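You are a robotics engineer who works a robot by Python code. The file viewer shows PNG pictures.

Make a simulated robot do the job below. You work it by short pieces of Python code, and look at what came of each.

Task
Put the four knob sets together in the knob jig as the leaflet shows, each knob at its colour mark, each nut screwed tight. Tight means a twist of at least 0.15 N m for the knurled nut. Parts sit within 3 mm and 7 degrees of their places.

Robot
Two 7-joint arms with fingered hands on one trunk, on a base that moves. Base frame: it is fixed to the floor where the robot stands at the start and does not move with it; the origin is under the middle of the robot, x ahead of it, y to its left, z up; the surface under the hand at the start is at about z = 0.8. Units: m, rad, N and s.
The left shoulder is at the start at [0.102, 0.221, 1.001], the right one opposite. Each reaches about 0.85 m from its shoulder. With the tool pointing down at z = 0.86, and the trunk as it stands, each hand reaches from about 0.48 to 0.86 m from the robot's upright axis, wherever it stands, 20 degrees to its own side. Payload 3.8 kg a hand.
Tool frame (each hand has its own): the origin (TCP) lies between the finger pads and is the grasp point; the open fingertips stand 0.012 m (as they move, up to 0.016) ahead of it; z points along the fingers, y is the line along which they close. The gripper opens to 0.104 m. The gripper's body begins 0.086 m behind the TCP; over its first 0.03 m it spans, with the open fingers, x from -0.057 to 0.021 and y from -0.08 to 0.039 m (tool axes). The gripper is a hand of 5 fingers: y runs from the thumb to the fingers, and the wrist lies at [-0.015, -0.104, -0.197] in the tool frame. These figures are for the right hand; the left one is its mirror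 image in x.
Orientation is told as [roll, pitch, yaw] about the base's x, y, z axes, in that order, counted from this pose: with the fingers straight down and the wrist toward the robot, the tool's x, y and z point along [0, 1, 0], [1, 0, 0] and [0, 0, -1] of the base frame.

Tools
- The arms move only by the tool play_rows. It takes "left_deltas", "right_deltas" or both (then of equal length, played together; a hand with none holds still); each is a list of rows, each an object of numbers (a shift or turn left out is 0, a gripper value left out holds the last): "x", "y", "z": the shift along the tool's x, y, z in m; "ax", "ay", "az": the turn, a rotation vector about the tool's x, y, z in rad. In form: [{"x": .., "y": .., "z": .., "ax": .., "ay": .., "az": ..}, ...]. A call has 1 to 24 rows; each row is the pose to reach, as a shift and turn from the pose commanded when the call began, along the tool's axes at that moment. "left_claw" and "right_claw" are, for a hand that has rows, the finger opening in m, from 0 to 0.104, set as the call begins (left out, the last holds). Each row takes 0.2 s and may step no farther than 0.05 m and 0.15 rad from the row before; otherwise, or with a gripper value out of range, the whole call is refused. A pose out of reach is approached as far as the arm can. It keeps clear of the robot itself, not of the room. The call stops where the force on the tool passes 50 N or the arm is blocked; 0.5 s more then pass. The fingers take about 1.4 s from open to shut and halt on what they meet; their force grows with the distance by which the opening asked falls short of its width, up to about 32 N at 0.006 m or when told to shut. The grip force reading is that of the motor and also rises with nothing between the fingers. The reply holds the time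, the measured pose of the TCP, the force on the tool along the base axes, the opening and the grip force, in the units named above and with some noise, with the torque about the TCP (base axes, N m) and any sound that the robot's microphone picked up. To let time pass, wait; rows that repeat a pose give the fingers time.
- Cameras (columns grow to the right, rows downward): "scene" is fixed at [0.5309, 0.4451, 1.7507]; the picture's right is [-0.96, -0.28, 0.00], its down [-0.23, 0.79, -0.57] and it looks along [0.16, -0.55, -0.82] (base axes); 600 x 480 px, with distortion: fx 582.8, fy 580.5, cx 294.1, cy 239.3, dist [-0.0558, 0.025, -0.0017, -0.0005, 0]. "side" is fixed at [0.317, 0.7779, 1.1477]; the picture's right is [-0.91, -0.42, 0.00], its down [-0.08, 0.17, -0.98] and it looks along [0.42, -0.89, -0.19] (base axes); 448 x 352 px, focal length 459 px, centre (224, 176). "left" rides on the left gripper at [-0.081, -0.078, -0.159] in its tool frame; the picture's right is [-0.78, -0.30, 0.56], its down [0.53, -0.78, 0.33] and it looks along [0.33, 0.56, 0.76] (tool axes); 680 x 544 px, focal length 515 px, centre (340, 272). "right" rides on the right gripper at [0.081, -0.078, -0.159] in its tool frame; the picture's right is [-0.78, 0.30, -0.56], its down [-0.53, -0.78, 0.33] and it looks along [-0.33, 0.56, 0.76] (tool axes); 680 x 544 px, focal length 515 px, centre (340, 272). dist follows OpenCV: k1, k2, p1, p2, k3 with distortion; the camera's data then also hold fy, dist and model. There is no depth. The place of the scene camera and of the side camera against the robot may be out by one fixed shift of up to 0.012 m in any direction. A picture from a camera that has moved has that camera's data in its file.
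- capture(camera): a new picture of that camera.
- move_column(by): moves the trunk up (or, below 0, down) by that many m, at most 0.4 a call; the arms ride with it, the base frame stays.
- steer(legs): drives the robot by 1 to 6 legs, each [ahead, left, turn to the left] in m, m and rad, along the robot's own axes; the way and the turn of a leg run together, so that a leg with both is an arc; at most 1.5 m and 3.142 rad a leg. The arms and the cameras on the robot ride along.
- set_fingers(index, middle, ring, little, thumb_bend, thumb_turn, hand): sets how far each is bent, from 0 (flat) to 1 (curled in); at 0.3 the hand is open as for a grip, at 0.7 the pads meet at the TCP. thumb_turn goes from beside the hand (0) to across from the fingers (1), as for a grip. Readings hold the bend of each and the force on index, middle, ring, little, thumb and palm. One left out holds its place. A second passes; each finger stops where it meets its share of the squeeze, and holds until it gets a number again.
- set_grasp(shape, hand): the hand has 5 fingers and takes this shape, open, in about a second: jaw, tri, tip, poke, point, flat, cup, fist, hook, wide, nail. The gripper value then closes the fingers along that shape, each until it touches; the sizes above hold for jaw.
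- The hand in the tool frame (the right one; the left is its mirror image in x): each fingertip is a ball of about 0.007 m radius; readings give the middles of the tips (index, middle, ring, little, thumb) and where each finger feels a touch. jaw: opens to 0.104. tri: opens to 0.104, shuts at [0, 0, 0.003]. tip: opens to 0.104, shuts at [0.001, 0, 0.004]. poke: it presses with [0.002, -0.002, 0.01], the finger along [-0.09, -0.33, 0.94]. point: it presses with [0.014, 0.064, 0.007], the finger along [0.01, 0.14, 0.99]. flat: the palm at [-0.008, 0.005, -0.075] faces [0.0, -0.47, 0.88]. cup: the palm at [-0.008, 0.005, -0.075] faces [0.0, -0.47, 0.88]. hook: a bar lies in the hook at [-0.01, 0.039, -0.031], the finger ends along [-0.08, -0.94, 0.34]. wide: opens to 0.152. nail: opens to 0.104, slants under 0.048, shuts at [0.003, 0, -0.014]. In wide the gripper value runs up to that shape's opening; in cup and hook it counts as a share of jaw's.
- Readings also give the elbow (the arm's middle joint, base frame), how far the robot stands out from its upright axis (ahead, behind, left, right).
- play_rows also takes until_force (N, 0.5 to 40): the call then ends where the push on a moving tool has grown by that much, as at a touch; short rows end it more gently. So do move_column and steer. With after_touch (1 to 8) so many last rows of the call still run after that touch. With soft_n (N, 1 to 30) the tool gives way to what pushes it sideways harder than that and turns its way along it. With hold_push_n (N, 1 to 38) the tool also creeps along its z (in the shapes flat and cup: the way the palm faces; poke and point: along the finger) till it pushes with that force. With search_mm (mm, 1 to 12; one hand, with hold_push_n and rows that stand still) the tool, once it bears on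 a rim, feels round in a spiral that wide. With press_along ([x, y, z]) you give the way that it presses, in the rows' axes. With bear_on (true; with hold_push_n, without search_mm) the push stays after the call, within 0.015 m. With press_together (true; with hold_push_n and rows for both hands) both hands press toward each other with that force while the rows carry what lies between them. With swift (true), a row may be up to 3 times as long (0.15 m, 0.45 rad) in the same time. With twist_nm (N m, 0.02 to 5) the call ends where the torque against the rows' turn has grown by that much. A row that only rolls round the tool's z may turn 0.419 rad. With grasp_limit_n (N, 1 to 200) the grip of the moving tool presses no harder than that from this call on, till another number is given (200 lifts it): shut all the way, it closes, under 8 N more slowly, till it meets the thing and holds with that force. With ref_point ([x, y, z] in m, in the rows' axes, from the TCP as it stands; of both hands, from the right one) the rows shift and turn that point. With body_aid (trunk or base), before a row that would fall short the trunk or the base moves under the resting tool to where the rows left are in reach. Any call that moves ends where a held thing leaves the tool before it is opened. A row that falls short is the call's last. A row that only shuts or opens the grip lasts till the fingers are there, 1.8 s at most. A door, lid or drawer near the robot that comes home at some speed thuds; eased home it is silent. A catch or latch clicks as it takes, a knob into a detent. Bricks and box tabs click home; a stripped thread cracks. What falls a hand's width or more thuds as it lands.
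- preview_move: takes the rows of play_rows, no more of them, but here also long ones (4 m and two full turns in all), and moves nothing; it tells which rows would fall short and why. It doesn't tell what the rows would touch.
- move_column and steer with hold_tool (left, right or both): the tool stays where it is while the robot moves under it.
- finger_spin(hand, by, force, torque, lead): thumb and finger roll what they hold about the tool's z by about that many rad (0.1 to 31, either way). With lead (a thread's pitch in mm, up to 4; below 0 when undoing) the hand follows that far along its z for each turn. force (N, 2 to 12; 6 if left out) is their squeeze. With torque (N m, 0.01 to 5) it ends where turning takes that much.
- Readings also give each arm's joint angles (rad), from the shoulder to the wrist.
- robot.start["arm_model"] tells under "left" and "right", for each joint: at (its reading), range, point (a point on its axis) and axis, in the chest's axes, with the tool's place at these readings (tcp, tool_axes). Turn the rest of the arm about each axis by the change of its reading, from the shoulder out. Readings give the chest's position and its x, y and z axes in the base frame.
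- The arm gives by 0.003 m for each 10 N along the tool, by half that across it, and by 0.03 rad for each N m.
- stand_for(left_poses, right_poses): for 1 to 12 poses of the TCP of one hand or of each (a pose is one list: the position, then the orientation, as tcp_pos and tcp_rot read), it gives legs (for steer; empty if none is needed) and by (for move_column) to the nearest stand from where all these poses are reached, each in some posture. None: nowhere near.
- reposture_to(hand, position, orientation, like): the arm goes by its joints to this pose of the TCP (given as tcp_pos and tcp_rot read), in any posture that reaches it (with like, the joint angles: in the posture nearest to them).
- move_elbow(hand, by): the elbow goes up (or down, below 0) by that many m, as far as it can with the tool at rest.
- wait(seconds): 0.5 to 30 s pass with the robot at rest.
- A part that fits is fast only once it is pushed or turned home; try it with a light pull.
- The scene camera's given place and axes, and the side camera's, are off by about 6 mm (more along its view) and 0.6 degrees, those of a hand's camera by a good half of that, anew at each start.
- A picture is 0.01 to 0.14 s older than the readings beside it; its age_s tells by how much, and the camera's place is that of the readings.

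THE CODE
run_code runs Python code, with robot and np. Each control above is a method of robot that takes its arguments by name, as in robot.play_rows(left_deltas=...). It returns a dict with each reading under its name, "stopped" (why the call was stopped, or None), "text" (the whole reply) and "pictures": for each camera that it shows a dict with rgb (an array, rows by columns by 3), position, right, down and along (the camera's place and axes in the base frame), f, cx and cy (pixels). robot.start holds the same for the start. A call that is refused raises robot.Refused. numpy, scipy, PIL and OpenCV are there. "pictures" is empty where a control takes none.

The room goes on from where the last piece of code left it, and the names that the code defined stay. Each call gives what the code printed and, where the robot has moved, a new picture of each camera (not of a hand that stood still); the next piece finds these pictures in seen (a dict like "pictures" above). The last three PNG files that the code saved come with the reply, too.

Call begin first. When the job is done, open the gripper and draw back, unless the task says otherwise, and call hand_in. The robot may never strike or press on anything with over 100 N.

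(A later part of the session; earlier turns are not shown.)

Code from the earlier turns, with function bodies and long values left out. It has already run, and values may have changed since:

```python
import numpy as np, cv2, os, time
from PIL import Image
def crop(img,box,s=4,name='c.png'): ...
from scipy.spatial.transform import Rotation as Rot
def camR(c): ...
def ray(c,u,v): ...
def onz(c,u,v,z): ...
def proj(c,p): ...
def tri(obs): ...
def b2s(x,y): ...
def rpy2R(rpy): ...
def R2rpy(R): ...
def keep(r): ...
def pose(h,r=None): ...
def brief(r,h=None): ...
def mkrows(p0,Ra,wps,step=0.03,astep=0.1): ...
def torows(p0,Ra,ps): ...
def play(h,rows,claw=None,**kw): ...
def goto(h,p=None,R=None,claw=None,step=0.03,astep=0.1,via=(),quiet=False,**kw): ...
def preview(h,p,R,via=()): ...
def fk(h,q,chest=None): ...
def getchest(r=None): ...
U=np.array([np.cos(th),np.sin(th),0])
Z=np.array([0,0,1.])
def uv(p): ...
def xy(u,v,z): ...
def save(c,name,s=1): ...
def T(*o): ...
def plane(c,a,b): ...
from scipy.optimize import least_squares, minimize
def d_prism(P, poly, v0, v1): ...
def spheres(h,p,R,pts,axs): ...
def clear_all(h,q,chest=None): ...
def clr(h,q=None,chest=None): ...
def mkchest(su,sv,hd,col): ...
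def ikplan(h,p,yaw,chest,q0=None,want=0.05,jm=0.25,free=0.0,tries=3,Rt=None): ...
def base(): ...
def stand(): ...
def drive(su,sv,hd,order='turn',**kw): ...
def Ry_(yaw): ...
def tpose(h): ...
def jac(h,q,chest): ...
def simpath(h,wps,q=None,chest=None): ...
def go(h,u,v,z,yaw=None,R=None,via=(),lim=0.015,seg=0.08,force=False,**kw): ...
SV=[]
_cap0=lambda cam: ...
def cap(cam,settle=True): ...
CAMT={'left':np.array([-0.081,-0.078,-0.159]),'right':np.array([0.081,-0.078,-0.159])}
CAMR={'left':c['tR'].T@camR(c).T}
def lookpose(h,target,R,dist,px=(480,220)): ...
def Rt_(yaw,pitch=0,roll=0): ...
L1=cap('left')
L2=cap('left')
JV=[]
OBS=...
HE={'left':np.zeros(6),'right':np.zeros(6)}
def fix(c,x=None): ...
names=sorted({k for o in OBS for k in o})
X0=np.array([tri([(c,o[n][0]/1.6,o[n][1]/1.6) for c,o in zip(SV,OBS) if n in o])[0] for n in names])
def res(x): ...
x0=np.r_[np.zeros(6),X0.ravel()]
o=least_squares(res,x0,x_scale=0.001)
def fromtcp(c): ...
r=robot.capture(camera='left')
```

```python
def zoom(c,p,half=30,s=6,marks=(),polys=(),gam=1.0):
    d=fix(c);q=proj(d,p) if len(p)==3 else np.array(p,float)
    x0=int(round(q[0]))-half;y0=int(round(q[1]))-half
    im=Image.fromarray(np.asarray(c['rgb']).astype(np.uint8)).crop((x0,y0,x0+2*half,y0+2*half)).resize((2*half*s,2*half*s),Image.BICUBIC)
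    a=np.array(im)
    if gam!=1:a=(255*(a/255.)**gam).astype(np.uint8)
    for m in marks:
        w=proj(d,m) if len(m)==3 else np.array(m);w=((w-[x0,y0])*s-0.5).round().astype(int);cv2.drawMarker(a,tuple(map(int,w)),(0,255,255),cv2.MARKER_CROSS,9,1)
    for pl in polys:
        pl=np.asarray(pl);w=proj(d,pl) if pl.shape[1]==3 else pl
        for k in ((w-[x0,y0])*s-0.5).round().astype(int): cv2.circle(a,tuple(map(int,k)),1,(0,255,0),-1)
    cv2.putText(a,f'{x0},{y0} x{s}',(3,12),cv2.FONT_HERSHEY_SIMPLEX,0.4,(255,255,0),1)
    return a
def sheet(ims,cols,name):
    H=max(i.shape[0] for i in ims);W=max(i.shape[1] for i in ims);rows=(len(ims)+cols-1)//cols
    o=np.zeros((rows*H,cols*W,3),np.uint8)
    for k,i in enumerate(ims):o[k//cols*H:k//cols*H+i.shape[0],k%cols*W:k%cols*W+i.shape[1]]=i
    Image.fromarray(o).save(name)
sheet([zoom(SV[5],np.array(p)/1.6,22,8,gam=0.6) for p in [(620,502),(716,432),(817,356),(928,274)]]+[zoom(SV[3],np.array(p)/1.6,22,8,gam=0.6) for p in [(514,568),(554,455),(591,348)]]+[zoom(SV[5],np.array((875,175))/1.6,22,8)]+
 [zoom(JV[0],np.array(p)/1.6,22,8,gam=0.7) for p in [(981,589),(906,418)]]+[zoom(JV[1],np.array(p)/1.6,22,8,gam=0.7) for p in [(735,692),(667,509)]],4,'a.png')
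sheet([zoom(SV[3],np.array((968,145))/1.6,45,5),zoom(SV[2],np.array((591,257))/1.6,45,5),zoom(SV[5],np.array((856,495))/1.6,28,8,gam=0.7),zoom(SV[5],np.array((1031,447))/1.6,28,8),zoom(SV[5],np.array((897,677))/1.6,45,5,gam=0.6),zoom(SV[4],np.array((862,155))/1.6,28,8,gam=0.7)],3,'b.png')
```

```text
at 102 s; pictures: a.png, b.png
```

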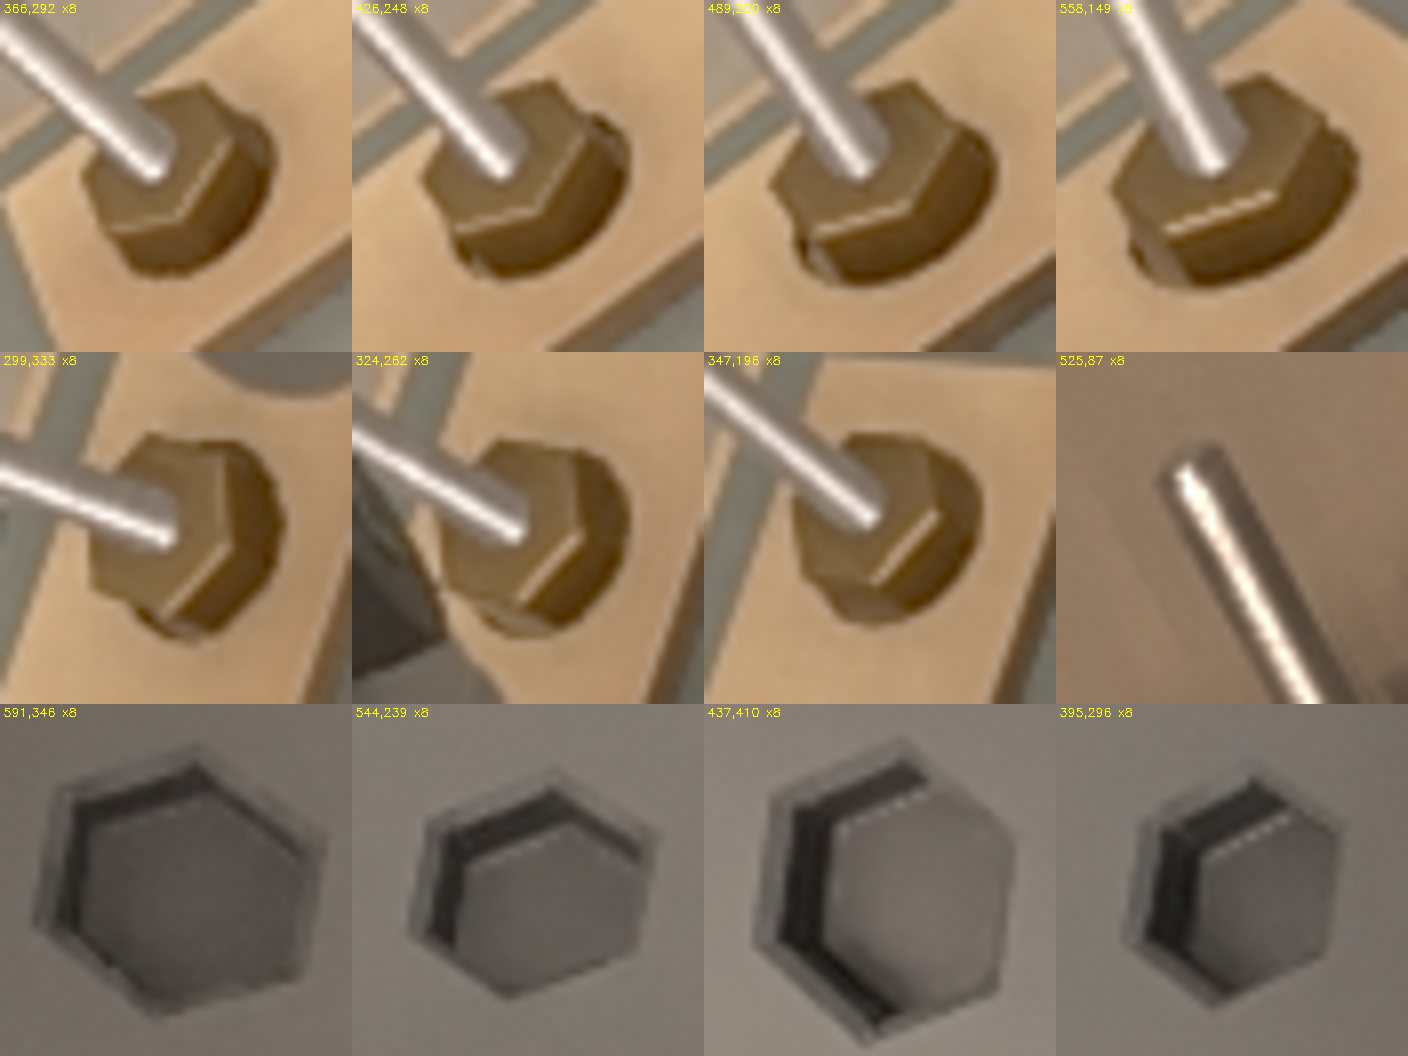

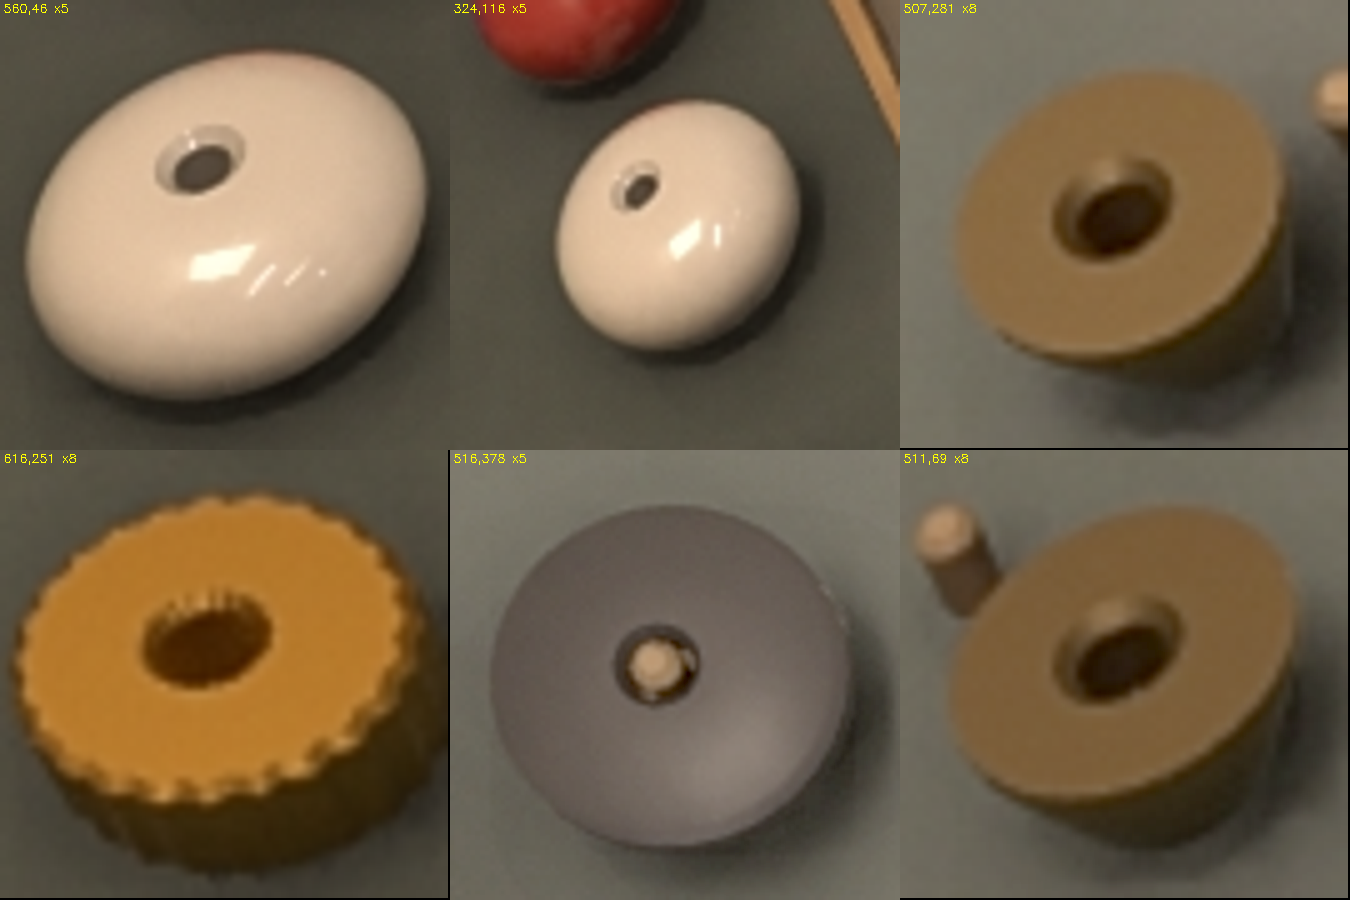

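```python
from scipy.ndimage import map_coordinates, gaussian_filter
def prep(c):
    if '_lab' not in c:
        a=np.asarray(c['rgb']).astype(np.float32)/255
        lab=cv2.cvtColor(a,cv2.COLOR_RGB2Lab)
        c['_lab']=np.stack([gaussian_filter(lab[...,k],0.6) for k in range(3)])
    return c['_lab']
def edges(c,q,n,w,thr=1.0,pol=0):
    lab=prep(c);s=np.arange(-w-0.75,w+0.76,0.25)
    X=q[:,0,None]+n[:,0,None]*s-0.5;Y=q[:,1,None]+n[:,1,None]*s-0.5
    pr=np.stack([map_coordinates(lab[k],[Y,X],order=1,mode='nearest') for k in range(3)])
    g=pr[:,:,4:]-pr[:,:,:-4];s=s[2:-2]
    m=np.sqrt((g**2).sum(0))
    if pol: m=m*(np.sign(g[0])==pol)
    sc=m*np.exp(-0.5*(s/(w*0.9))**2)
    pk=(m[:,1:-1]>=m[:,:-2])&(m[:,1:-1]>=m[:,2:])
    sc=sc[:,1:-1]*pk;i=sc.argmax(1)+1;k=np.arange(len(q))
    a,b,cc=m[k,i-1],m[k,i],m[k,i+1];off=s[i]+0.25*np.clip(0.5*(a-cc)/(a-2*b+cc-1e-9),-1,1)
    H,W=lab.shape[1:]
    ok=(b>thr)&(sc.max(1)>0)&(q[:,0]>3)&(q[:,0]<W-3)&(q[:,1]>3)&(q[:,1]<H-3)
    if c.get('mask') is not None:
        ok&=~c['mask'][np.clip(q[:,1].astype(int),0,H-1),np.clip(q[:,0].astype(int),0,W-1)]
    return q+n*off[:,None],ok
def basis(ax):
    ax=np.asarray(ax,float);ax=ax/np.linalg.norm(ax);a=U-ax*(U@ax);a/=np.linalg.norm(a);return a,np.cross(ax,a),ax
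def nrm(t):
    n=np.stack([t[:,1],-t[:,0]],1);return n/np.linalg.norm(n,axis=1)[:,None]
def f_circle(d,p,r,ax=Z,N=40):
    a,b,_=basis(ax);t=np.linspace(0,2*np.pi,N,endpoint=False)
    P=p+r*(np.cos(t)[:,None]*a+np.sin(t)[:,None]*b);q=proj(d,P);return q,nrm(np.roll(q,1,0)-np.roll(q,-1,0))
def f_ell(d,p,r,hh,ax=Z,N=48):
    a,b,z=basis(ax);M=np.array([a*r,b*r,z*hh]).T;o=np.linalg.solve(M,np.array(d['position'])-p);L=np.linalg.norm(o)
    e1,e2,e3=basis(o);t=np.linspace(0,2*np.pi,N,endpoint=False)
    P=e3/L+np.sqrt(1-1/L**2)*(np.cos(t)[:,None]*e1+np.sin(t)[:,None]*e2);q=proj(d,p+P@M.T);return q,nrm(np.roll(q,1,0)-np.roll(q,-1,0))
def f_seg(d,A,B,N=6,m=0.12):
    t=np.linspace(m,1-m,N)[:,None];q=proj(d,A+(B-A)*t);return q,nrm(np.tile(q[0]-q[-1],(N,1)))
def cat(L): return np.vstack([a for a,_ in L]),np.vstack([b for _,b in L])
def hexpts(p,af,ang,ax=Z):
    a,b,_=basis(ax);t=ang+np.arange(7)*np.pi/3;return p+af/np.sqrt(3)*(np.cos(t)[:,None]*a+np.sin(t)[:,None]*b)
def f_hex(d,p,af,ang,ax=Z,N=5):
    P=hexpts(p,af,ang,ax);return cat([f_seg(d,P[i],P[i+1],N,0.18) for i in range(6)])
def f_cyl(d,A,B,r,N=14,m=0.03,r2=None):
    s=np.cross(B-A,np.array(d['position'])-A);s/=np.linalg.norm(s);r2=r if r2 is None else r2
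    return cat([f_seg(d,A+s*r,B+s*r2,N,m),f_seg(d,B-s*r2,A-s*r,N,m)])
def efit(x0,model,cams,prior=None,ws=(4,2.5,1.5,1.5),thr=1.0,camfn=None,fs=0.35):
    """model(x,d,k)->(q,n) or None"""
    x=np.array(x0,float);cf=camfn or (lambda x,c,k:fix(c))
    for w in ws:
        M=[]
        for k,c in enumerate(cams):
            o=model(x,cf(x,c,k),k)
            if o is None: M.append(None);continue
            e,ok=edges(c,o[0],o[1],w,thr);M.append((e,o[1],ok))
        def f(x):
            out=[]
            for k,c in enumerate(cams):
                if M[k] is None: continue
                e,n,ok=M[k];q,_=model(x,cf(x,c,k),k);rr=((q-e)*n).sum(1)[ok]
                s=max(fs,w/5);out.append(np.sign(rr)*s*np.sqrt(np.log1p((rr/s)**2)))
            if prior is not None: out.append(prior(x))
            return np.concatenate(out)
        o=least_squares(f,x,x_scale=1e-3,max_nfev=25);x=o.x
    info=[]
    for k,c in enumerate(cams):
        if M[k] is None: info.append(None);continue
        e,n,ok=M[k];q,_=model(x,cf(x,c,k),k);rr=((q-e)*n).sum(1)[ok]
        info.append((int(ok.sum()),len(ok),round(float(np.median(np.abs(rr))),2) if ok.any() else None))
    try: sd=0.35*np.sqrt(np.diag(np.linalg.inv(o.jac.T@o.jac)))
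    except Exception: sd=None
    return x,info,sd
# mask of the hand for the survey pictures
hm=np.zeros((544,680),np.uint8)
cv2.fillPoly(hm,[np.array([(0,280),(100,195),(180,165),(215,180),(300,225),(340,285),(360,320),(345,345),(305,340),(310,400),(380,395),(400,420),(390,470),(330,490),(290,512),(150,460),(100,544),(0,544)],np.int32)],1)
for c in SV+JV: c['mask']=hm>0
INI=dict(white=[(0,766,243),(1,690,340),(2,591,257),(3,968,145)],red=[(0,808,149),(1,674,248),(2,561,175)],blue=[(0,737,103),(1,578,249),(2,462,203)],green=[(0,669,198),(1,561,356),(2,460,311),(3,775,111)],
 c1=[(0,572,468),(2,571,610),(3,677,536),(4,613,382),(5,854,492)],c2=[(0,672,307),(1,631,444),(2,546,377),(3,813,263),(4,861,152)],c3=[(0,593,213),(3,653,150)],c4=[(0,824,78),(1,649,191),(2,527,130)],
 n1=[(0,632,402),(1,647,557),(2,580,490),(3,765,419),(4,741,299),(5,1027,440)],n2=[(0,604,333),(3,698,317),(4,732,170),(5,1051,300)],n3=[(0,713,25),(1,510,205),(2,389,182)],n4=[(1,648,112),(2,516,60)])
PT={n:tri([(fix(SV[k]),u/1.6,v/1.6) for k,u,v in L])[0] for n,L in INI.items()}
for n,p in zip(names,o.x[6:].reshape(-1,3)): PT[n]=p
for n,p in PT.items():print(n,uv(p))
for n in ['w1','w2','w3','w4','c1','c2','n1','n2']:
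    r0={'w':0.0155,'c':0.009,'n':0.0095}[n[0]];p=PT[n]-Z*(0.002 if n[0]=='w' else 0)
    x,info,sd=efit(np.r_[p,r0],lambda x,d,k:f_circle(d,x[:3],x[3]),SV,thr=1.5);print(n,uv(x[:3]),x[3],info)
for n in ['white','red','blue','green']:
    x,info,sd=efit(np.r_[PT[n],0.018,0.012],lambda x,d,k:f_ell(d,x[:3],x[3],x[4]),SV[:5],thr=1.5);print(n,uv(x[:3]),x[3:],info)
```

```text
white [ 0.821  -0.2308  0.8269]
red [ 0.82   -0.2925  0.8256]
blue [ 0.8798 -0.3245  0.8252]
green [ 0.9008 -0.257   0.8234]
c1 [ 0.8826 -0.0739  0.8296]
c2 [ 0.8629 -0.1835  0.828 ]
c3 [ 0.9519 -0.2398  0.8281]
c4 [ 0.8283 -0.3401  0.8252]
n1 [ 0.865  -0.1229  0.8254]
n2 [ 0.9034 -0.1602  0.8268]
n3 [ 0.9263 -0.3884  0.8231]
n4 [ 0.8207 -0.4067  0.8192]
pA [ 0.8859 -0.0904  0.8213]
pB [ 0.8846 -0.1394  0.8226]
pC [ 0.8858 -0.1898  0.8207]
pE [ 0.9423 -0.2092  0.8216]
pF [ 0.9434 -0.2739  0.82  ]
pG [ 0.9435 -0.338   0.8193]
pH [ 0.943  -0.4011  0.8203]
w1 [0.8234 0.0045 0.8296]
w2 [ 0.8238 -0.0512  0.8284]
w3 [ 0.8237 -0.1069  0.8286]
w4 [ 0.8237 -0.1625  0.8284]
w1 [0.8237 0.0047 0.8277] 0.016022021747362183 [(23, 40, 0.22), (28, 40, 0.33), (39, 40, 0.2), (24, 40, 0.68), (11, 40, 0.12), (39, 40, 0.34)]
w2 [ 0.8238 -0.0512  0.8274] 0.015829166463680287 [(40, 40, 0.17), (39, 40, 0.25), (37, 40, 0.19), (33, 40, 0.51), (38, 40, 0.19), (40, 40, 0.32)]
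w3 [ 0.8237 -0.1071  0.8274] 0.015817303864916015 [(40, 40, 0.16), (39, 40, 0.22), (40, 40, 0.19), (38, 40, 0.36), (40, 40, 0.17), (22, 40, 0.2)]
w4 [ 0.8236 -0.1627  0.8271] 0.015814663014151357 [(40, 40, 0.21), (40, 40, 0.19), (40, 40, 0.18), (40, 40, 0.24), (39, 40, 0.26), (0, 40, None)]
c1 [ 0.8827 -0.0739  0.8296] 0.010909798355690774 [(38, 40, 0.14), (17, 40, 0.25), (34, 40, 0.32), (40, 40, 0.25), (40, 40, 0.14), (40, 40, 0.24)]
c2 [ 0.8626 -0.1831  0.8287] 0.010874449334639569 [(40, 40, 0.22), (40, 40, 0.19), (40, 40, 0.16), (40, 40, 0.22), (40, 40, 0.16), (0, 40, None)]
n1 [ 0.8654 -0.123   0.8242] 0.010764504526994359 [(40, 40, 0.21), (40, 40, 0.19), (28, 40, 0.19), (40, 40, 0.37), (40, 40, 0.24), (38, 40, 0.46)]
n2 [ 0.905  -0.161   0.8243] 0.010830298098690443 [(40, 40, 0.35), (24, 40, 0.21), (0, 40, None), (40, 40, 0.28), (40, 40, 0.32), (32, 40, 0.29)]
white [ 0.8214 -0.2307  0.8264] [0.0197 0.0144] [(48, 48, 0.12), (48, 48, 0.15), (48, 48, 0.22), (48, 48, 0.17), (22, 48, 0.6)]
red [ 0.8204 -0.2919  0.8262] [0.0194 0.0134] [(48, 48, 0.14), (48, 48, 0.17), (48, 48, 0.17), (23, 48, 0.38), (0, 48, None)]
blue [ 0.88   -0.324   0.8261] [0.0195 0.0131] [(48, 48, 0.18), (48, 48, 0.16), (47, 48, 0.14), (7, 48, 0.15), (0, 48, None)]
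green [ 0.8993 -0.2544  0.8277] [0.0193 0.0119] [(43, 48, 0.18), (48, 48, 0.28), (41, 48, 0.28), (44, 48, 0.2), (0, 48, None)]
at 102 s; pictures: none, as the robot has not moved
```

```python
def loc(n): return uv(PT[n])[:2]
B0=[tri([(fix(SV[5]),*np.array(a)/1.6),(fix(SV[k]),*np.array(b)/1.6)])[0] for a,k,b in [((713,428),4,(473,355)),((814,351),4,(546,260)),((925,268),4,(623,162))]]
BT=[tri([(fix(SV[5]),*np.array(a)/1.6),(fix(SV[k]),*np.array(b)/1.6)])[0] for a,k,b in [((638,345),4,(378,293)),((747,257),4,(461,183)),((867,162),4,(548,70))]]
print([uv(b) for b in B0],[uv(b) for b in BT])
J0=[tri([(fix(JV[0]),*np.array(a)/1.6),(fix(JV[1]),*np.array(b)/1.6)]) for a,b in [((906,418),(735,692)),((846,282),(667,509)),((797,168),(615,366))]]
print([(uv(j[0]),j[1]) for j in J0])
for uvp in [(724,146),(826,84),(948,725)]: print(uv(onz(fix(JV[0]),uvp[0]/1.6,uvp[1]/1.6,J0[0][0][2])))
for i in range(3):
    for ang in (0,np.pi/6):
        x,info,sd=efit(np.r_[J0[i][0],0.016,ang],lambda x,d,k:f_hex(d,x[:3],x[3],x[4]),JV,ws=(1.5,1.2,1),thr=0.6);print(uv(x[:3]),x[3:],info)
for i in range(3):
    for ang in (0,np.pi/6):
        x,info,sd=efit(np.r_[B0[i],0.013,ang],lambda x,d,k:f_hex(d,x[:3],x[3],x[4]),SV[3:6],ws=(1.5,1.2,1),thr=1);print('b',uv(x[:3]),x[3:],info)
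```

```text
[array([ 0.9142, -0.0502,  0.8612]), array([ 0.9086, -0.0918,  0.8667]), array([ 0.8964, -0.1297,  0.8776])] [array([ 0.9435, -0.0468,  0.888 ]), array([ 0.9286, -0.0935,  0.8984]), array([ 0.9175, -0.1355,  0.9056])]
[(array([ 0.4754, -0.1216,  0.8198]), [array([-1.2848, -0.733 ]), array([1.445 , 0.9649])]), (array([ 0.4748, -0.1922,  0.8196]), [array([-1.3235, -0.9465]), array([1.5239, 1.1242])]), (array([ 0.4733, -0.2615,  0.8214]), [array([-0.8183, -0.7283]), array([0.9576, 0.8496])])]
[ 0.5002 -0.2995  0.8198]
[ 0.4454 -0.2997  0.8198]
[ 0.503  -0.0102  0.8198]
[ 0.4759 -0.1214  0.8187] [ 0.0156 -0.0007] [(25, 30, 0.29), (28, 30, 0.28)]
[ 0.476  -0.1218  0.8183] [0.0158 0.5854] [(19, 30, 0.29), (18, 30, 0.27)]
[ 0.4753 -0.1931  0.8177] [ 0.0153 -0.0037] [(20, 30, 0.28), (30, 30, 0.13)]
[ 0.4745 -0.1915  0.8204] [0.0156 0.6928] [(17, 30, 0.27), (23, 30, 0.48)]
[ 0.4748 -0.2648  0.8171] [ 0.0151 -0.0038] [(12, 30, 0.14), (30, 30, 0.16)]
[ 0.4747 -0.2647  0.8171] [0.0154 0.9938] [(12, 30, 0.23), (24, 30, 0.12)]
b [ 0.9121 -0.05    0.8635] [0.0119 0.0265] [(13, 30, 0.26), (13, 30, 0.59), (29, 30, 0.1)]
b [ 0.9126 -0.0501  0.8628] [0.012  0.3792] [(14, 30, 0.37), (12, 30, 0.4), (27, 30, 0.41)]
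b [ 0.9108 -0.0916  0.8646] [ 0.0117 -0.0142] [(17, 30, 0.42), (29, 30, 0.49), (29, 30, 0.14)]
b [ 0.9107 -0.0918  0.8649] [0.012  0.7126] [(14, 30, 0.44), (28, 30, 0.37), (24, 30, 0.46)]
b [ 0.8986 -0.1307  0.8749] [0.0127 0.0646] [(14, 30, 0.28), (18, 30, 0.28), (15, 30, 0.32)]
b [ 0.8961 -0.1298  0.8781] [0.0124 0.6272] [(7, 30, 0.24), (22, 30, 0.45), (18, 30, 0.3)]
at 102 s; pictures: none, as the robot has not moved
```

```python
BI={2:[(1,521,857),(3,512,568),(4,473,355),(5,713,428)],3:[(0,509,411),(1,509,649),(3,552,454),(4,546,260),(5,814,351)],4:[(0,538,343),(1,500,559),(3,589,346),(4,623,162),(5,925,268)]}
for i,L in BI.items(): PT[f'b{i}']=tri([(fix(SV[k]),u/1.6,v/1.6) for k,u,v in L])[0];print(uv(PT[f'b{i}']))
PT['b1']=onz(fix(SV[5]),618/1.6,498/1.6,PT['b2'][2]);print(uv(PT['b1']))
for i in range(1,5): PT[f'j{i}']=xy(0.4765-0.0005*(i-1),-0.0498-0.0716*(i-1),0.818)
print('tip',uv(tri([(fix(SV[k]),u/1.6,v/1.6) for k,u,v in [(0,487,303),(3,514,284),(4,548,70),(5,867,162)]])[0]))
items=['w1','w2','w3','w4','c1','c2','c3','c4','n1','n2','n3','n4','white','red','blue','green','b1','b2','b3','b4','j1','j2','j3','j4']
def kind(n): return 'k' if n in('white','red','blue','green') else n[0]
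sh0=dict(wz=0.8274,wr=0.0159,cz=0.829,cr=0.0109,nz=0.8243,nr=0.0108,kz=0.8263,kr=0.0195,kh=0.0135,bz=PT['b3'][2],baf=0.013,bang=0.,jz=0.818,jaf=0.0155,jang=0.)
SK=list(sh0)
ALL=SV+JV
def unpack(x):
    s=dict(zip(SK,x[6:6+len(SK)]));q=x[6+len(SK):].reshape(-1,2)
    return s,{n:xy(q[i,0],q[i,1],s[kind(n)+'z']) for i,n in enumerate(items)}
x0=np.r_[HE['left'],list(sh0.values()),np.array([loc(n) for n in items]).ravel()]
s_,p_=unpack(x0);VIS=[]
for c in ALL:
    L=[]
    for n in items:
        d=fix(c)
        if (p_[n]-d['position'])@d['along']<0.05: continue
        q=proj(d,p_[n])
        if 5<q[0]<675 and 5<q[1]<539 and not c['mask'][int(q[1]),int(q[0])] and (kind(n)=='j')==any(c is j for j in JV): L.append(n)
    VIS.append(L)
VIS[0]=[n for n in VIS[0] if n!='n4']
def jm(x,d,k):
    s,p=unpack(x);L=[]
    for n in VIS[k]:
        t=kind(n)
        if t in'wcn':L.append(f_circle(d,p[n],s[t+'r'],N=24))
        elif t=='k':L.append(f_ell(d,p[n],s['kr'],s['kh'],N=24))
        else:L.append(f_hex(d,p[n],s[t+'af'],s[t+'ang'],N=3))
    return cat(L)
t0=time.time()
xj,info,sd=efit(x0,jm,ALL,prior=lambda x:np.r_[x[:3]/0.004*0.3,x[3:6]/0.007*0.3,(x[6:]-x0[6:])*3],camfn=lambda x,c,k:fix(c,x[:6]),ws=(3,2,1.3),thr=1.0)
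print(time.time()-t0,info);print(xj[:6],sd[:6]);s_,p_=unpack(xj);print({k:round(float(v),4) for k,v in s_.items()})
for n in items:print(n,uv(p_[n]))
```

```text
[ 0.9843 -0.0317  0.7908]
[ 0.9484 -0.0946  0.8297]
[ 0.9518 -0.1446  0.8265]
[0.9921 0.017  0.7908]
tip [ 0.9506 -0.1446  0.8823]
252.42505359649658 [(350, 354, 0.22), (316, 330, 0.21), (320, 354, 0.28), (283, 300, 0.31), (202, 204, 0.19), (184, 216, 0.26), (60, 72, 0.34), (53, 54, 0.23)]
[-0.0018  0.0001 -0.0016  0.0104  0.0019  0.0061] [0.0001 0.0001 0.0001 0.0002 0.0002 0.0004]
{'wz': 0.8276, 'wr': 0.0159, 'cz': 0.8291, 'cr': 0.0109, 'nz': 0.8241, 'nr': 0.0108, 'kz': 0.8265, 'kr': 0.0195, 'kh': 0.0135, 'bz': 0.8269, 'baf': 0.0139, 'bang': 0.0183, 'jz': 0.8175, 'jaf': 0.0155, 'jang': -0.0294}
w1 [0.8236 0.0045 0.8276]
w2 [ 0.8237 -0.0513  0.8276]
w3 [ 0.8237 -0.1071  0.8276]
w4 [ 0.8236 -0.1627  0.8276]
c1 [ 0.8831 -0.0739  0.8291]
c2 [ 0.8626 -0.183   0.8291]
c3 [ 0.9516 -0.2393  0.8291]
c4 [ 0.8272 -0.3366  0.8291]
n1 [ 0.8658 -0.1231  0.8241]
n2 [ 0.9056 -0.1612  0.8241]
n3 [ 0.9255 -0.3874  0.8241]
n4 [ 0.8192 -0.4014  0.8241]
white [ 0.8217 -0.231   0.8265]
red [ 0.8207 -0.2921  0.8265]
blue [ 0.8804 -0.3241  0.8265]
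green [ 0.8999 -0.2548  0.8265]
b1 [0.9972 0.0169 0.8269]
b2 [ 0.9877 -0.0321  0.8269]
b3 [ 0.9522 -0.0946  0.8269]
b4 [ 0.9523 -0.1442  0.8269]
j1 [ 0.4757 -0.0498  0.8175]
j2 [ 0.4761 -0.1218  0.8175]
j3 [ 0.4755 -0.1933  0.8175]
j4 [ 0.4748 -0.2644  0.8175]
at 102 s; pictures: none, as the robot has not moved
```

```python
HE['left']=xj[:6].copy();SH=dict(s_);PT.update(p_)
PT['b2']=xy(0.9522,-0.0448,0.8269);PT['b1']=xy(0.9522,0.005,0.8269)
Rm=np.mean([c['tR'].T@camR(c).T for c in SV[2:]+JV+[L1,L2]],0);u_,_,v_=np.linalg.svd(Rm);Rm=u_@v_;print(Rm.T)
print(np.mean([c['tR'].T@(c['position']-c['tp']) for c in SV[2:]+JV+[L1,L2]],0))
Rn=np.array([[-0.7759,-0.2968,0.5567],[0.5353,-0.7767,0.3321],[0.3337,0.5557,0.7615]]).T;u_,_,v_=np.linalg.svd(Rn);Rn=u_@v_
CAMR['left']=Rn;CAMR['right']=np.diag([-1,1,1])@Rn@np.diag([-1,1,1])*np.array([1,1,1]);print(CAMR['right'].T)
CAMT={'left':np.array([-0.081,-0.078,-0.159]),'right':np.array([0.081,-0.078,-0.159])}
def ctool(c):
    h=c['cam'];Rc=camR(c).T;u_,_,v_=np.linalg.svd(Rc);R=u_@v_@CAMR[h].T;return np.array(c['position'])-R@CAMT[h],R
c=JV[1];p,R=ctool(c);d=fix(c)
tips=[p+R@t for t in c['tips'][[0,4]]]
a=zoom(c,p,75,6,marks=tips+[p],polys=[f_ell(d,t,0.007,0.007)[0] for t in tips],gam=0.7)
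Image.fromarray(a).save('a.png');print(c['tips'])
ims=[]
for i in range(1,5):
    x,info,sd=efit(np.r_[PT[f'b{i}'],0.0139,0.0],lambda x,d,k:f_hex(d,x[:3],x[3],x[4]),[SV[5],SV[3],SV[4],SV[1]] if i>1 else [SV[5],SV[1]],prior=lambda x:np.r_[(x[2]-0.8269)*2000,(x[3]-0.0139)*500],ws=(2,1.2,1),thr=1);print('b',uv(x[:3]),x[3:],info)
    PT[f'b{i}']=x[:3]
    ims.append(zoom(SV[5],x[:3],22,8,polys=[f_hex(fix(SV[5]),x[:3],x[3],x[4])[0]],gam=0.6))
for i in range(1,5):
    b=PT[f'b{i}']
    x,info,sd=efit(np.r_[b[:2],b[:2],0.0022],lambda x,d,k:f_cyl(d,np.r_[x[:2],0.829],np.r_[x[2:4],0.880],x[4]),[SV[5],SV[4],SV[3],SV[0]] if i>1 else [SV[5],SV[1]],prior=lambda x:(x[:4]-np.r_[b[:2],b[:2]])*200,ws=(1.5,1.2,1),thr=1);print(uv(np.r_[x[:2],0]),uv(np.r_[x[2:4],0]),x[4],info)
    ims.append(zoom(SV[5],np.r_[x[2:4],0.875],22,8,marks=[np.r_[x[2:4],0.882]],polys=[f_cyl(fix(SV[5]),np.r_[x[:2],0.829],np.r_[x[2:4],0.880],x[4])[0]]))
for j in (1,2): ims.append(zoom(JV[0],PT[f'j{j}'],22,8,polys=[f_hex(fix(JV[0]),PT[f'j{j}'],SH['jaf'],SH['jang'])[0]],gam=0.7))
for j in (2,3): ims.append(zoom(JV[1],PT[f'j{j}'],22,8,polys=[f_hex(fix(JV[1]),PT[f'j{j}'],SH['jaf'],SH['jang'])[0]],gam=0.7))
sheet(ims,4,'b.png')
```

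```text
[[-0.7763 -0.2958  0.5566]
 [ 0.5347 -0.7767  0.3329]
 [ 0.3339  0.556   0.7612]]
[-0.0801 -0.0782 -0.1585]
[[-0.7759  0.2968 -0.5567]
 [-0.5353 -0.7766  0.3321]
 [-0.3337  0.5557  0.7615]]
[[-0.0015  0.0215  0.0041]
 [ 0.0085 -0.0038 -0.0463]
 [ 0.0244 -0.0072 -0.055 ]
 [ 0.0359 -0.0085 -0.0614]
 [-0.0008 -0.0228  0.003 ]]
b [0.9527 0.0052 0.8268] [ 0.0141 -0.0519] [(30, 30, 0.25), (11, 30, 0.39)]
b [ 0.9525 -0.045   0.8269] [ 0.0141 -0.0015] [(29, 30, 0.16), (29, 30, 0.24), (14, 30, 0.45), (0, 30, None)]
b [ 0.9522 -0.0946  0.8269] [0.014  0.0102] [(30, 30, 0.27), (19, 30, 0.22), (30, 30, 0.39), (6, 30, 0.45)]
b [ 0.9523 -0.1442  0.8268] [0.0139 0.0266] [(29, 30, 0.23), (28, 30, 0.2), (28, 30, 0.33), (23, 30, 0.47)]
[0.9506 0.0042 0.    ] [0.9521 0.0041 0.    ] 0.0019858026946348094 [(27, 28, 0.12), (13, 28, 0.17)]
[ 0.9495 -0.0457  0.    ] [ 0.9526 -0.0458  0.    ] 0.00196654921080934 [(27, 28, 0.26), (22, 28, 0.36), (7, 28, 0.19), (0, 28, None)]
[ 0.9504 -0.0944  0.    ] [ 0.9525 -0.0948  0.    ] 0.002499514395125378 [(26, 28, 0.18), (26, 28, 0.2), (4, 28, 0.08), (0, 28, None)]
[ 0.9512 -0.1439  0.    ] [ 0.9513 -0.1441  0.    ] 0.0024921404517842167 [(26, 28, 0.21), (27, 28, 0.15), (22, 28, 0.11), (20, 28, 0.52)]
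at 102 s; pictures: a.png, b.png
```

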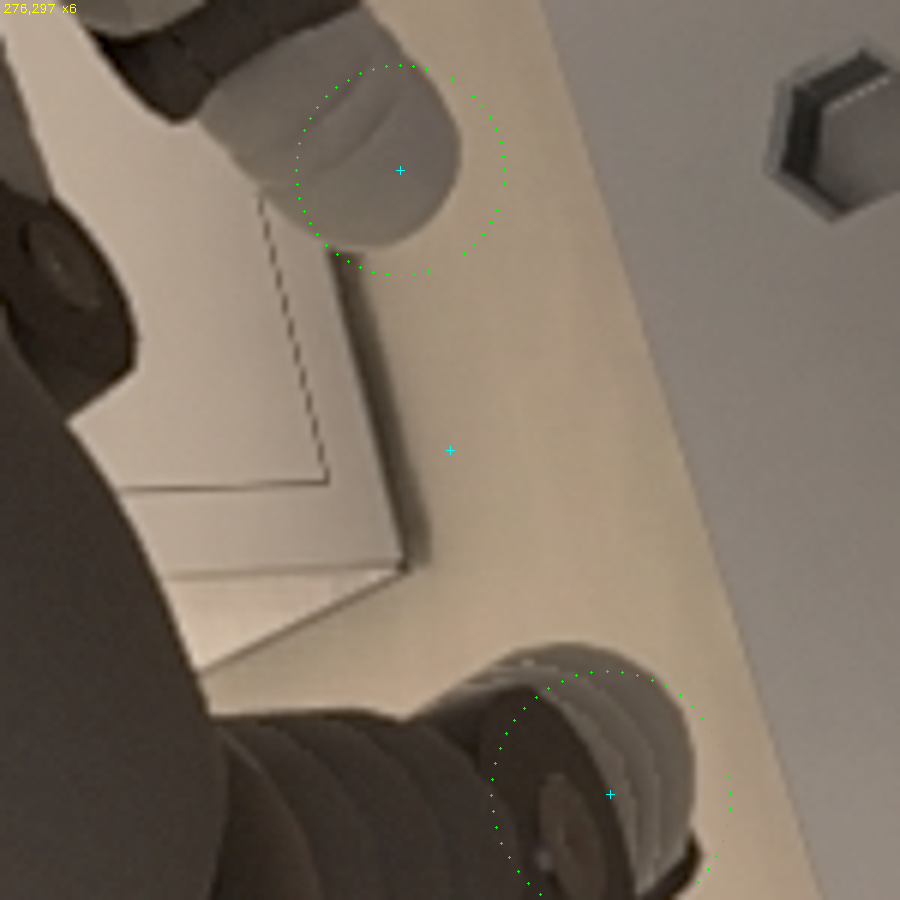

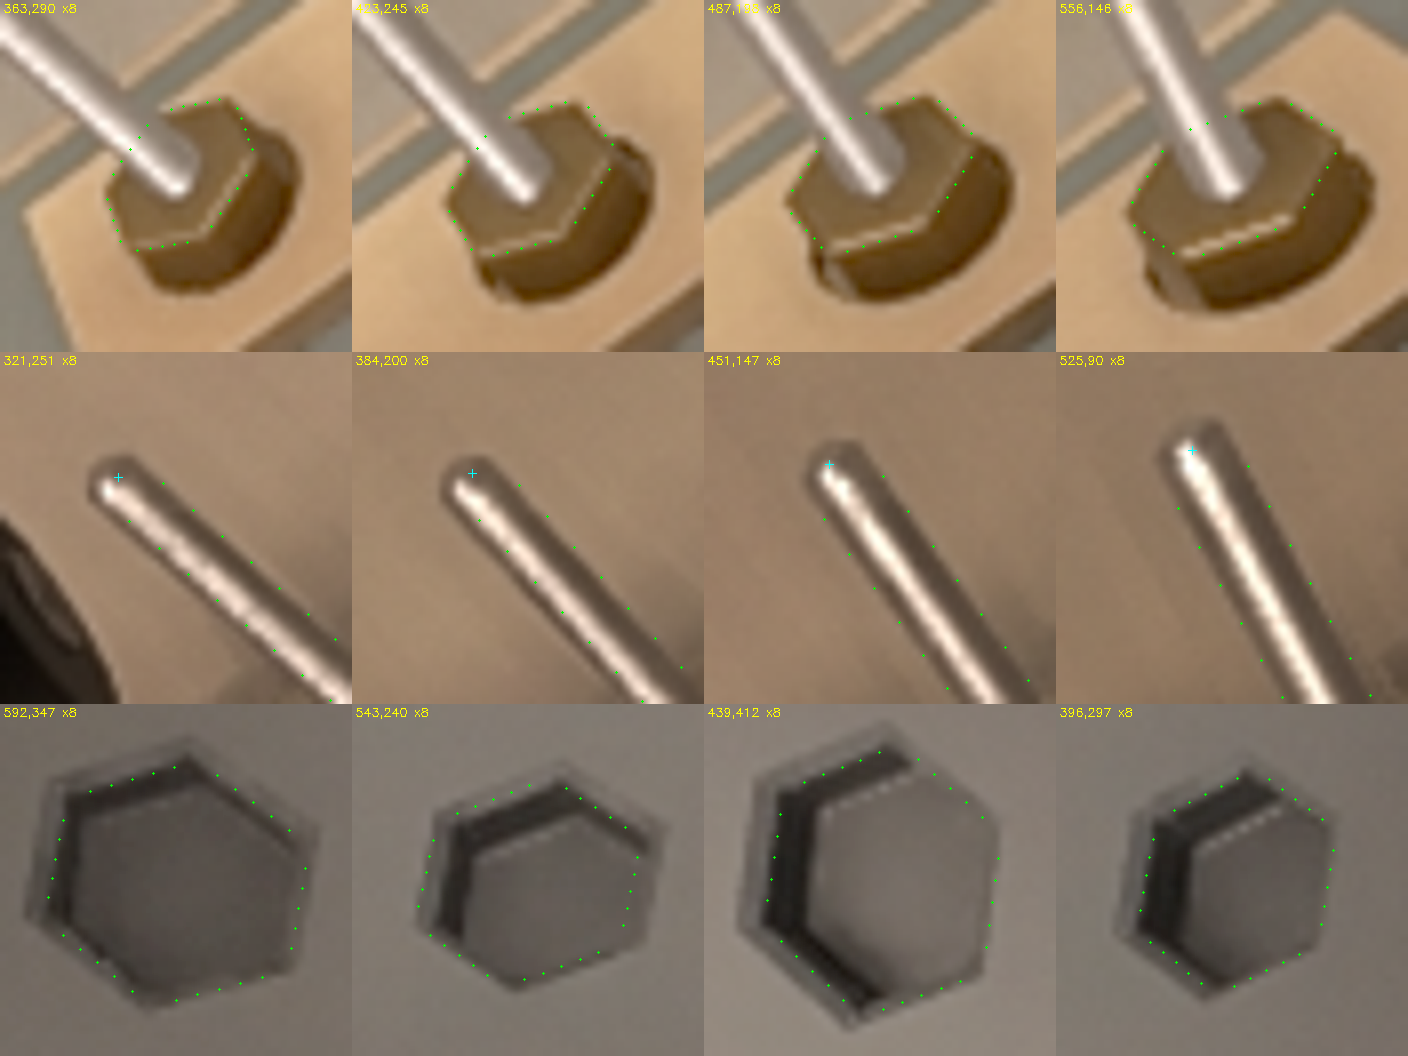

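```python
def rview(v,z=0.86,yaw=0.15,pitch=-0.72,dist=0.33,u=0.475,px=(180,240)):
    R=Rt_(yaw,pitch);return lookpose('right',xy(u,v,z),R,dist,px),R
p,R=rview(-0.15);print(p,tpose('right'))
via=[(0.12,-0.30,1.12,Rt_(-0.3,-0.3))]
wps=[(xy(*via[0][:3]),via[0][3]),(xy(*p),R)]
print(preview('right',*wps[-1],via=wps[:-1]));q,w,e=simpath('right',wps);print(q,w,e,[uv(a) for a in fk('right',q)[2][[1,3,5]]])
```

```text
[ 0.3389 -0.2336  0.9019] (array([ 0.0093, -0.357 ,  1.2491]), np.float64(-0.7309085754687996))
every row is in reach
right fingertips at the last pose, as now bent (base frame): [[0.28, -0.308, 0.927], [0.238, -0.314, 0.935], [0.228, -0.33, 0.94], [0.221, -0.34, 0.943], [0.245, -0.304, 0.898]]
[ 0.4793  0.6696 -0.9081  1.8002  1.8144 -0.382  -1.1237] {'hook': (0.208, 'tip'), 'knob': (0.55, 'tip'), 'wall': (0.641, 'tip'), 'table': (0.079, 'wrist')} 0.008102264379087593 [array([-0.1017, -0.015 ,  1.2289]), array([-0.1825, -0.1974,  1.0135]), array([ 0.1349, -0.2796,  0.9813])]
at 102 s; pictures: scene, side
```

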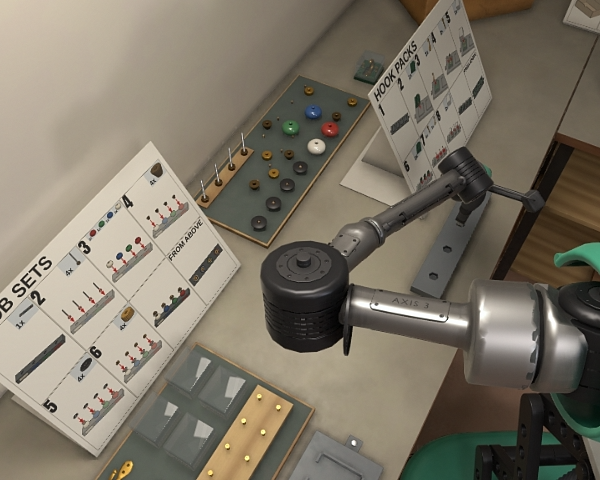

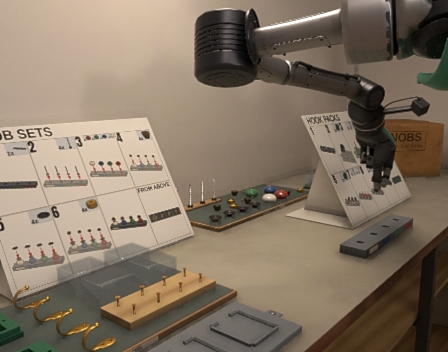

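```python
RV=[]
for k,(yw,pt,ds,v) in enumerate([(0.8,-0.25,0.40,-0.2),(0.1,-0.2,0.40,-0.2),(-0.2,-0.5,0.36,-0.17),(0.5,-0.6,0.36,-0.17),(0.15,-0.72,0.33,-0.15)]):
    p,R=rview(v,0.83 if k<4 else 0.86,yw,pt,ds);print(p)
    try:
        go('right',*p,R=R,via=[(0.15,-0.35,1.15,Rt_(0,-0.1))] if k==0 else []);RV.append(cap('right'))
    except RuntimeError as e: print(e)
sheet([np.asarray(c['rgb']) for c in RV[:4]],2,'a.png');save(RV[-1],'b.png',2)
```

```text
[ 0.4051 -0.3557  0.9846]
right at [ 0.4063 -0.3552  0.9845] 0.798 {'hook': (0.188, 'tip'), 'knob': (0.599, 'tip'), 'wall': (0.545, 'lit'), 'table': (0.25, 'wrist')} q [1.401, -0.096, -0.794, 0.257, 1.642, -1.529, -1.593]
[ 0.3292 -0.2733  0.9924]
right at [ 0.3279 -0.2728  0.9926] 0.095 {'hook': (0.256, 'tip'), 'knob': (0.602, 'tip'), 'wall': (0.639, 'idx'), 'table': (0.172, 'upper')} q [0.848, 0.571, -0.841, 1.881, 1.136, -1.1, -0.18]
[ 0.3064 -0.1977  0.9189]
right at [ 0.3045 -0.1985  0.9172] -0.201 {'hook': (0.241, 'tip'), 'knob': (0.56, 'tip'), 'wall': (0.672, 'tip'), 'table': (0.099, 'upper')} q [0.229, 0.637, -0.798, 2.208, 0.332, -0.677, 0.257]
[ 0.3567 -0.3037  0.9025]
right at [ 0.3578 -0.3038  0.9026] 0.502 {'hook': (0.191, 'tip'), 'knob': (0.577, 'tip'), 'wall': (0.62, 'lit'), 'table': (0.102, 'wrist')} q [0.866, 0.475, -0.991, 1.225, 2.133, -0.958, -1.45]
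[ 0.3389 -0.2336  0.9019]
right at [ 0.339  -0.2331  0.9018] 0.149 {'hook': (0.207, 'tip'), 'knob': (0.549, 'tip'), 'wall': (0.641, 'tip'), 'table': (0.076, 'wrist')} q [0.579, 0.721, -1.042, 1.792, 2.0, -0.298, -1.237]
at 116 s; pictures: scene, right, side, a.png, b.png
```

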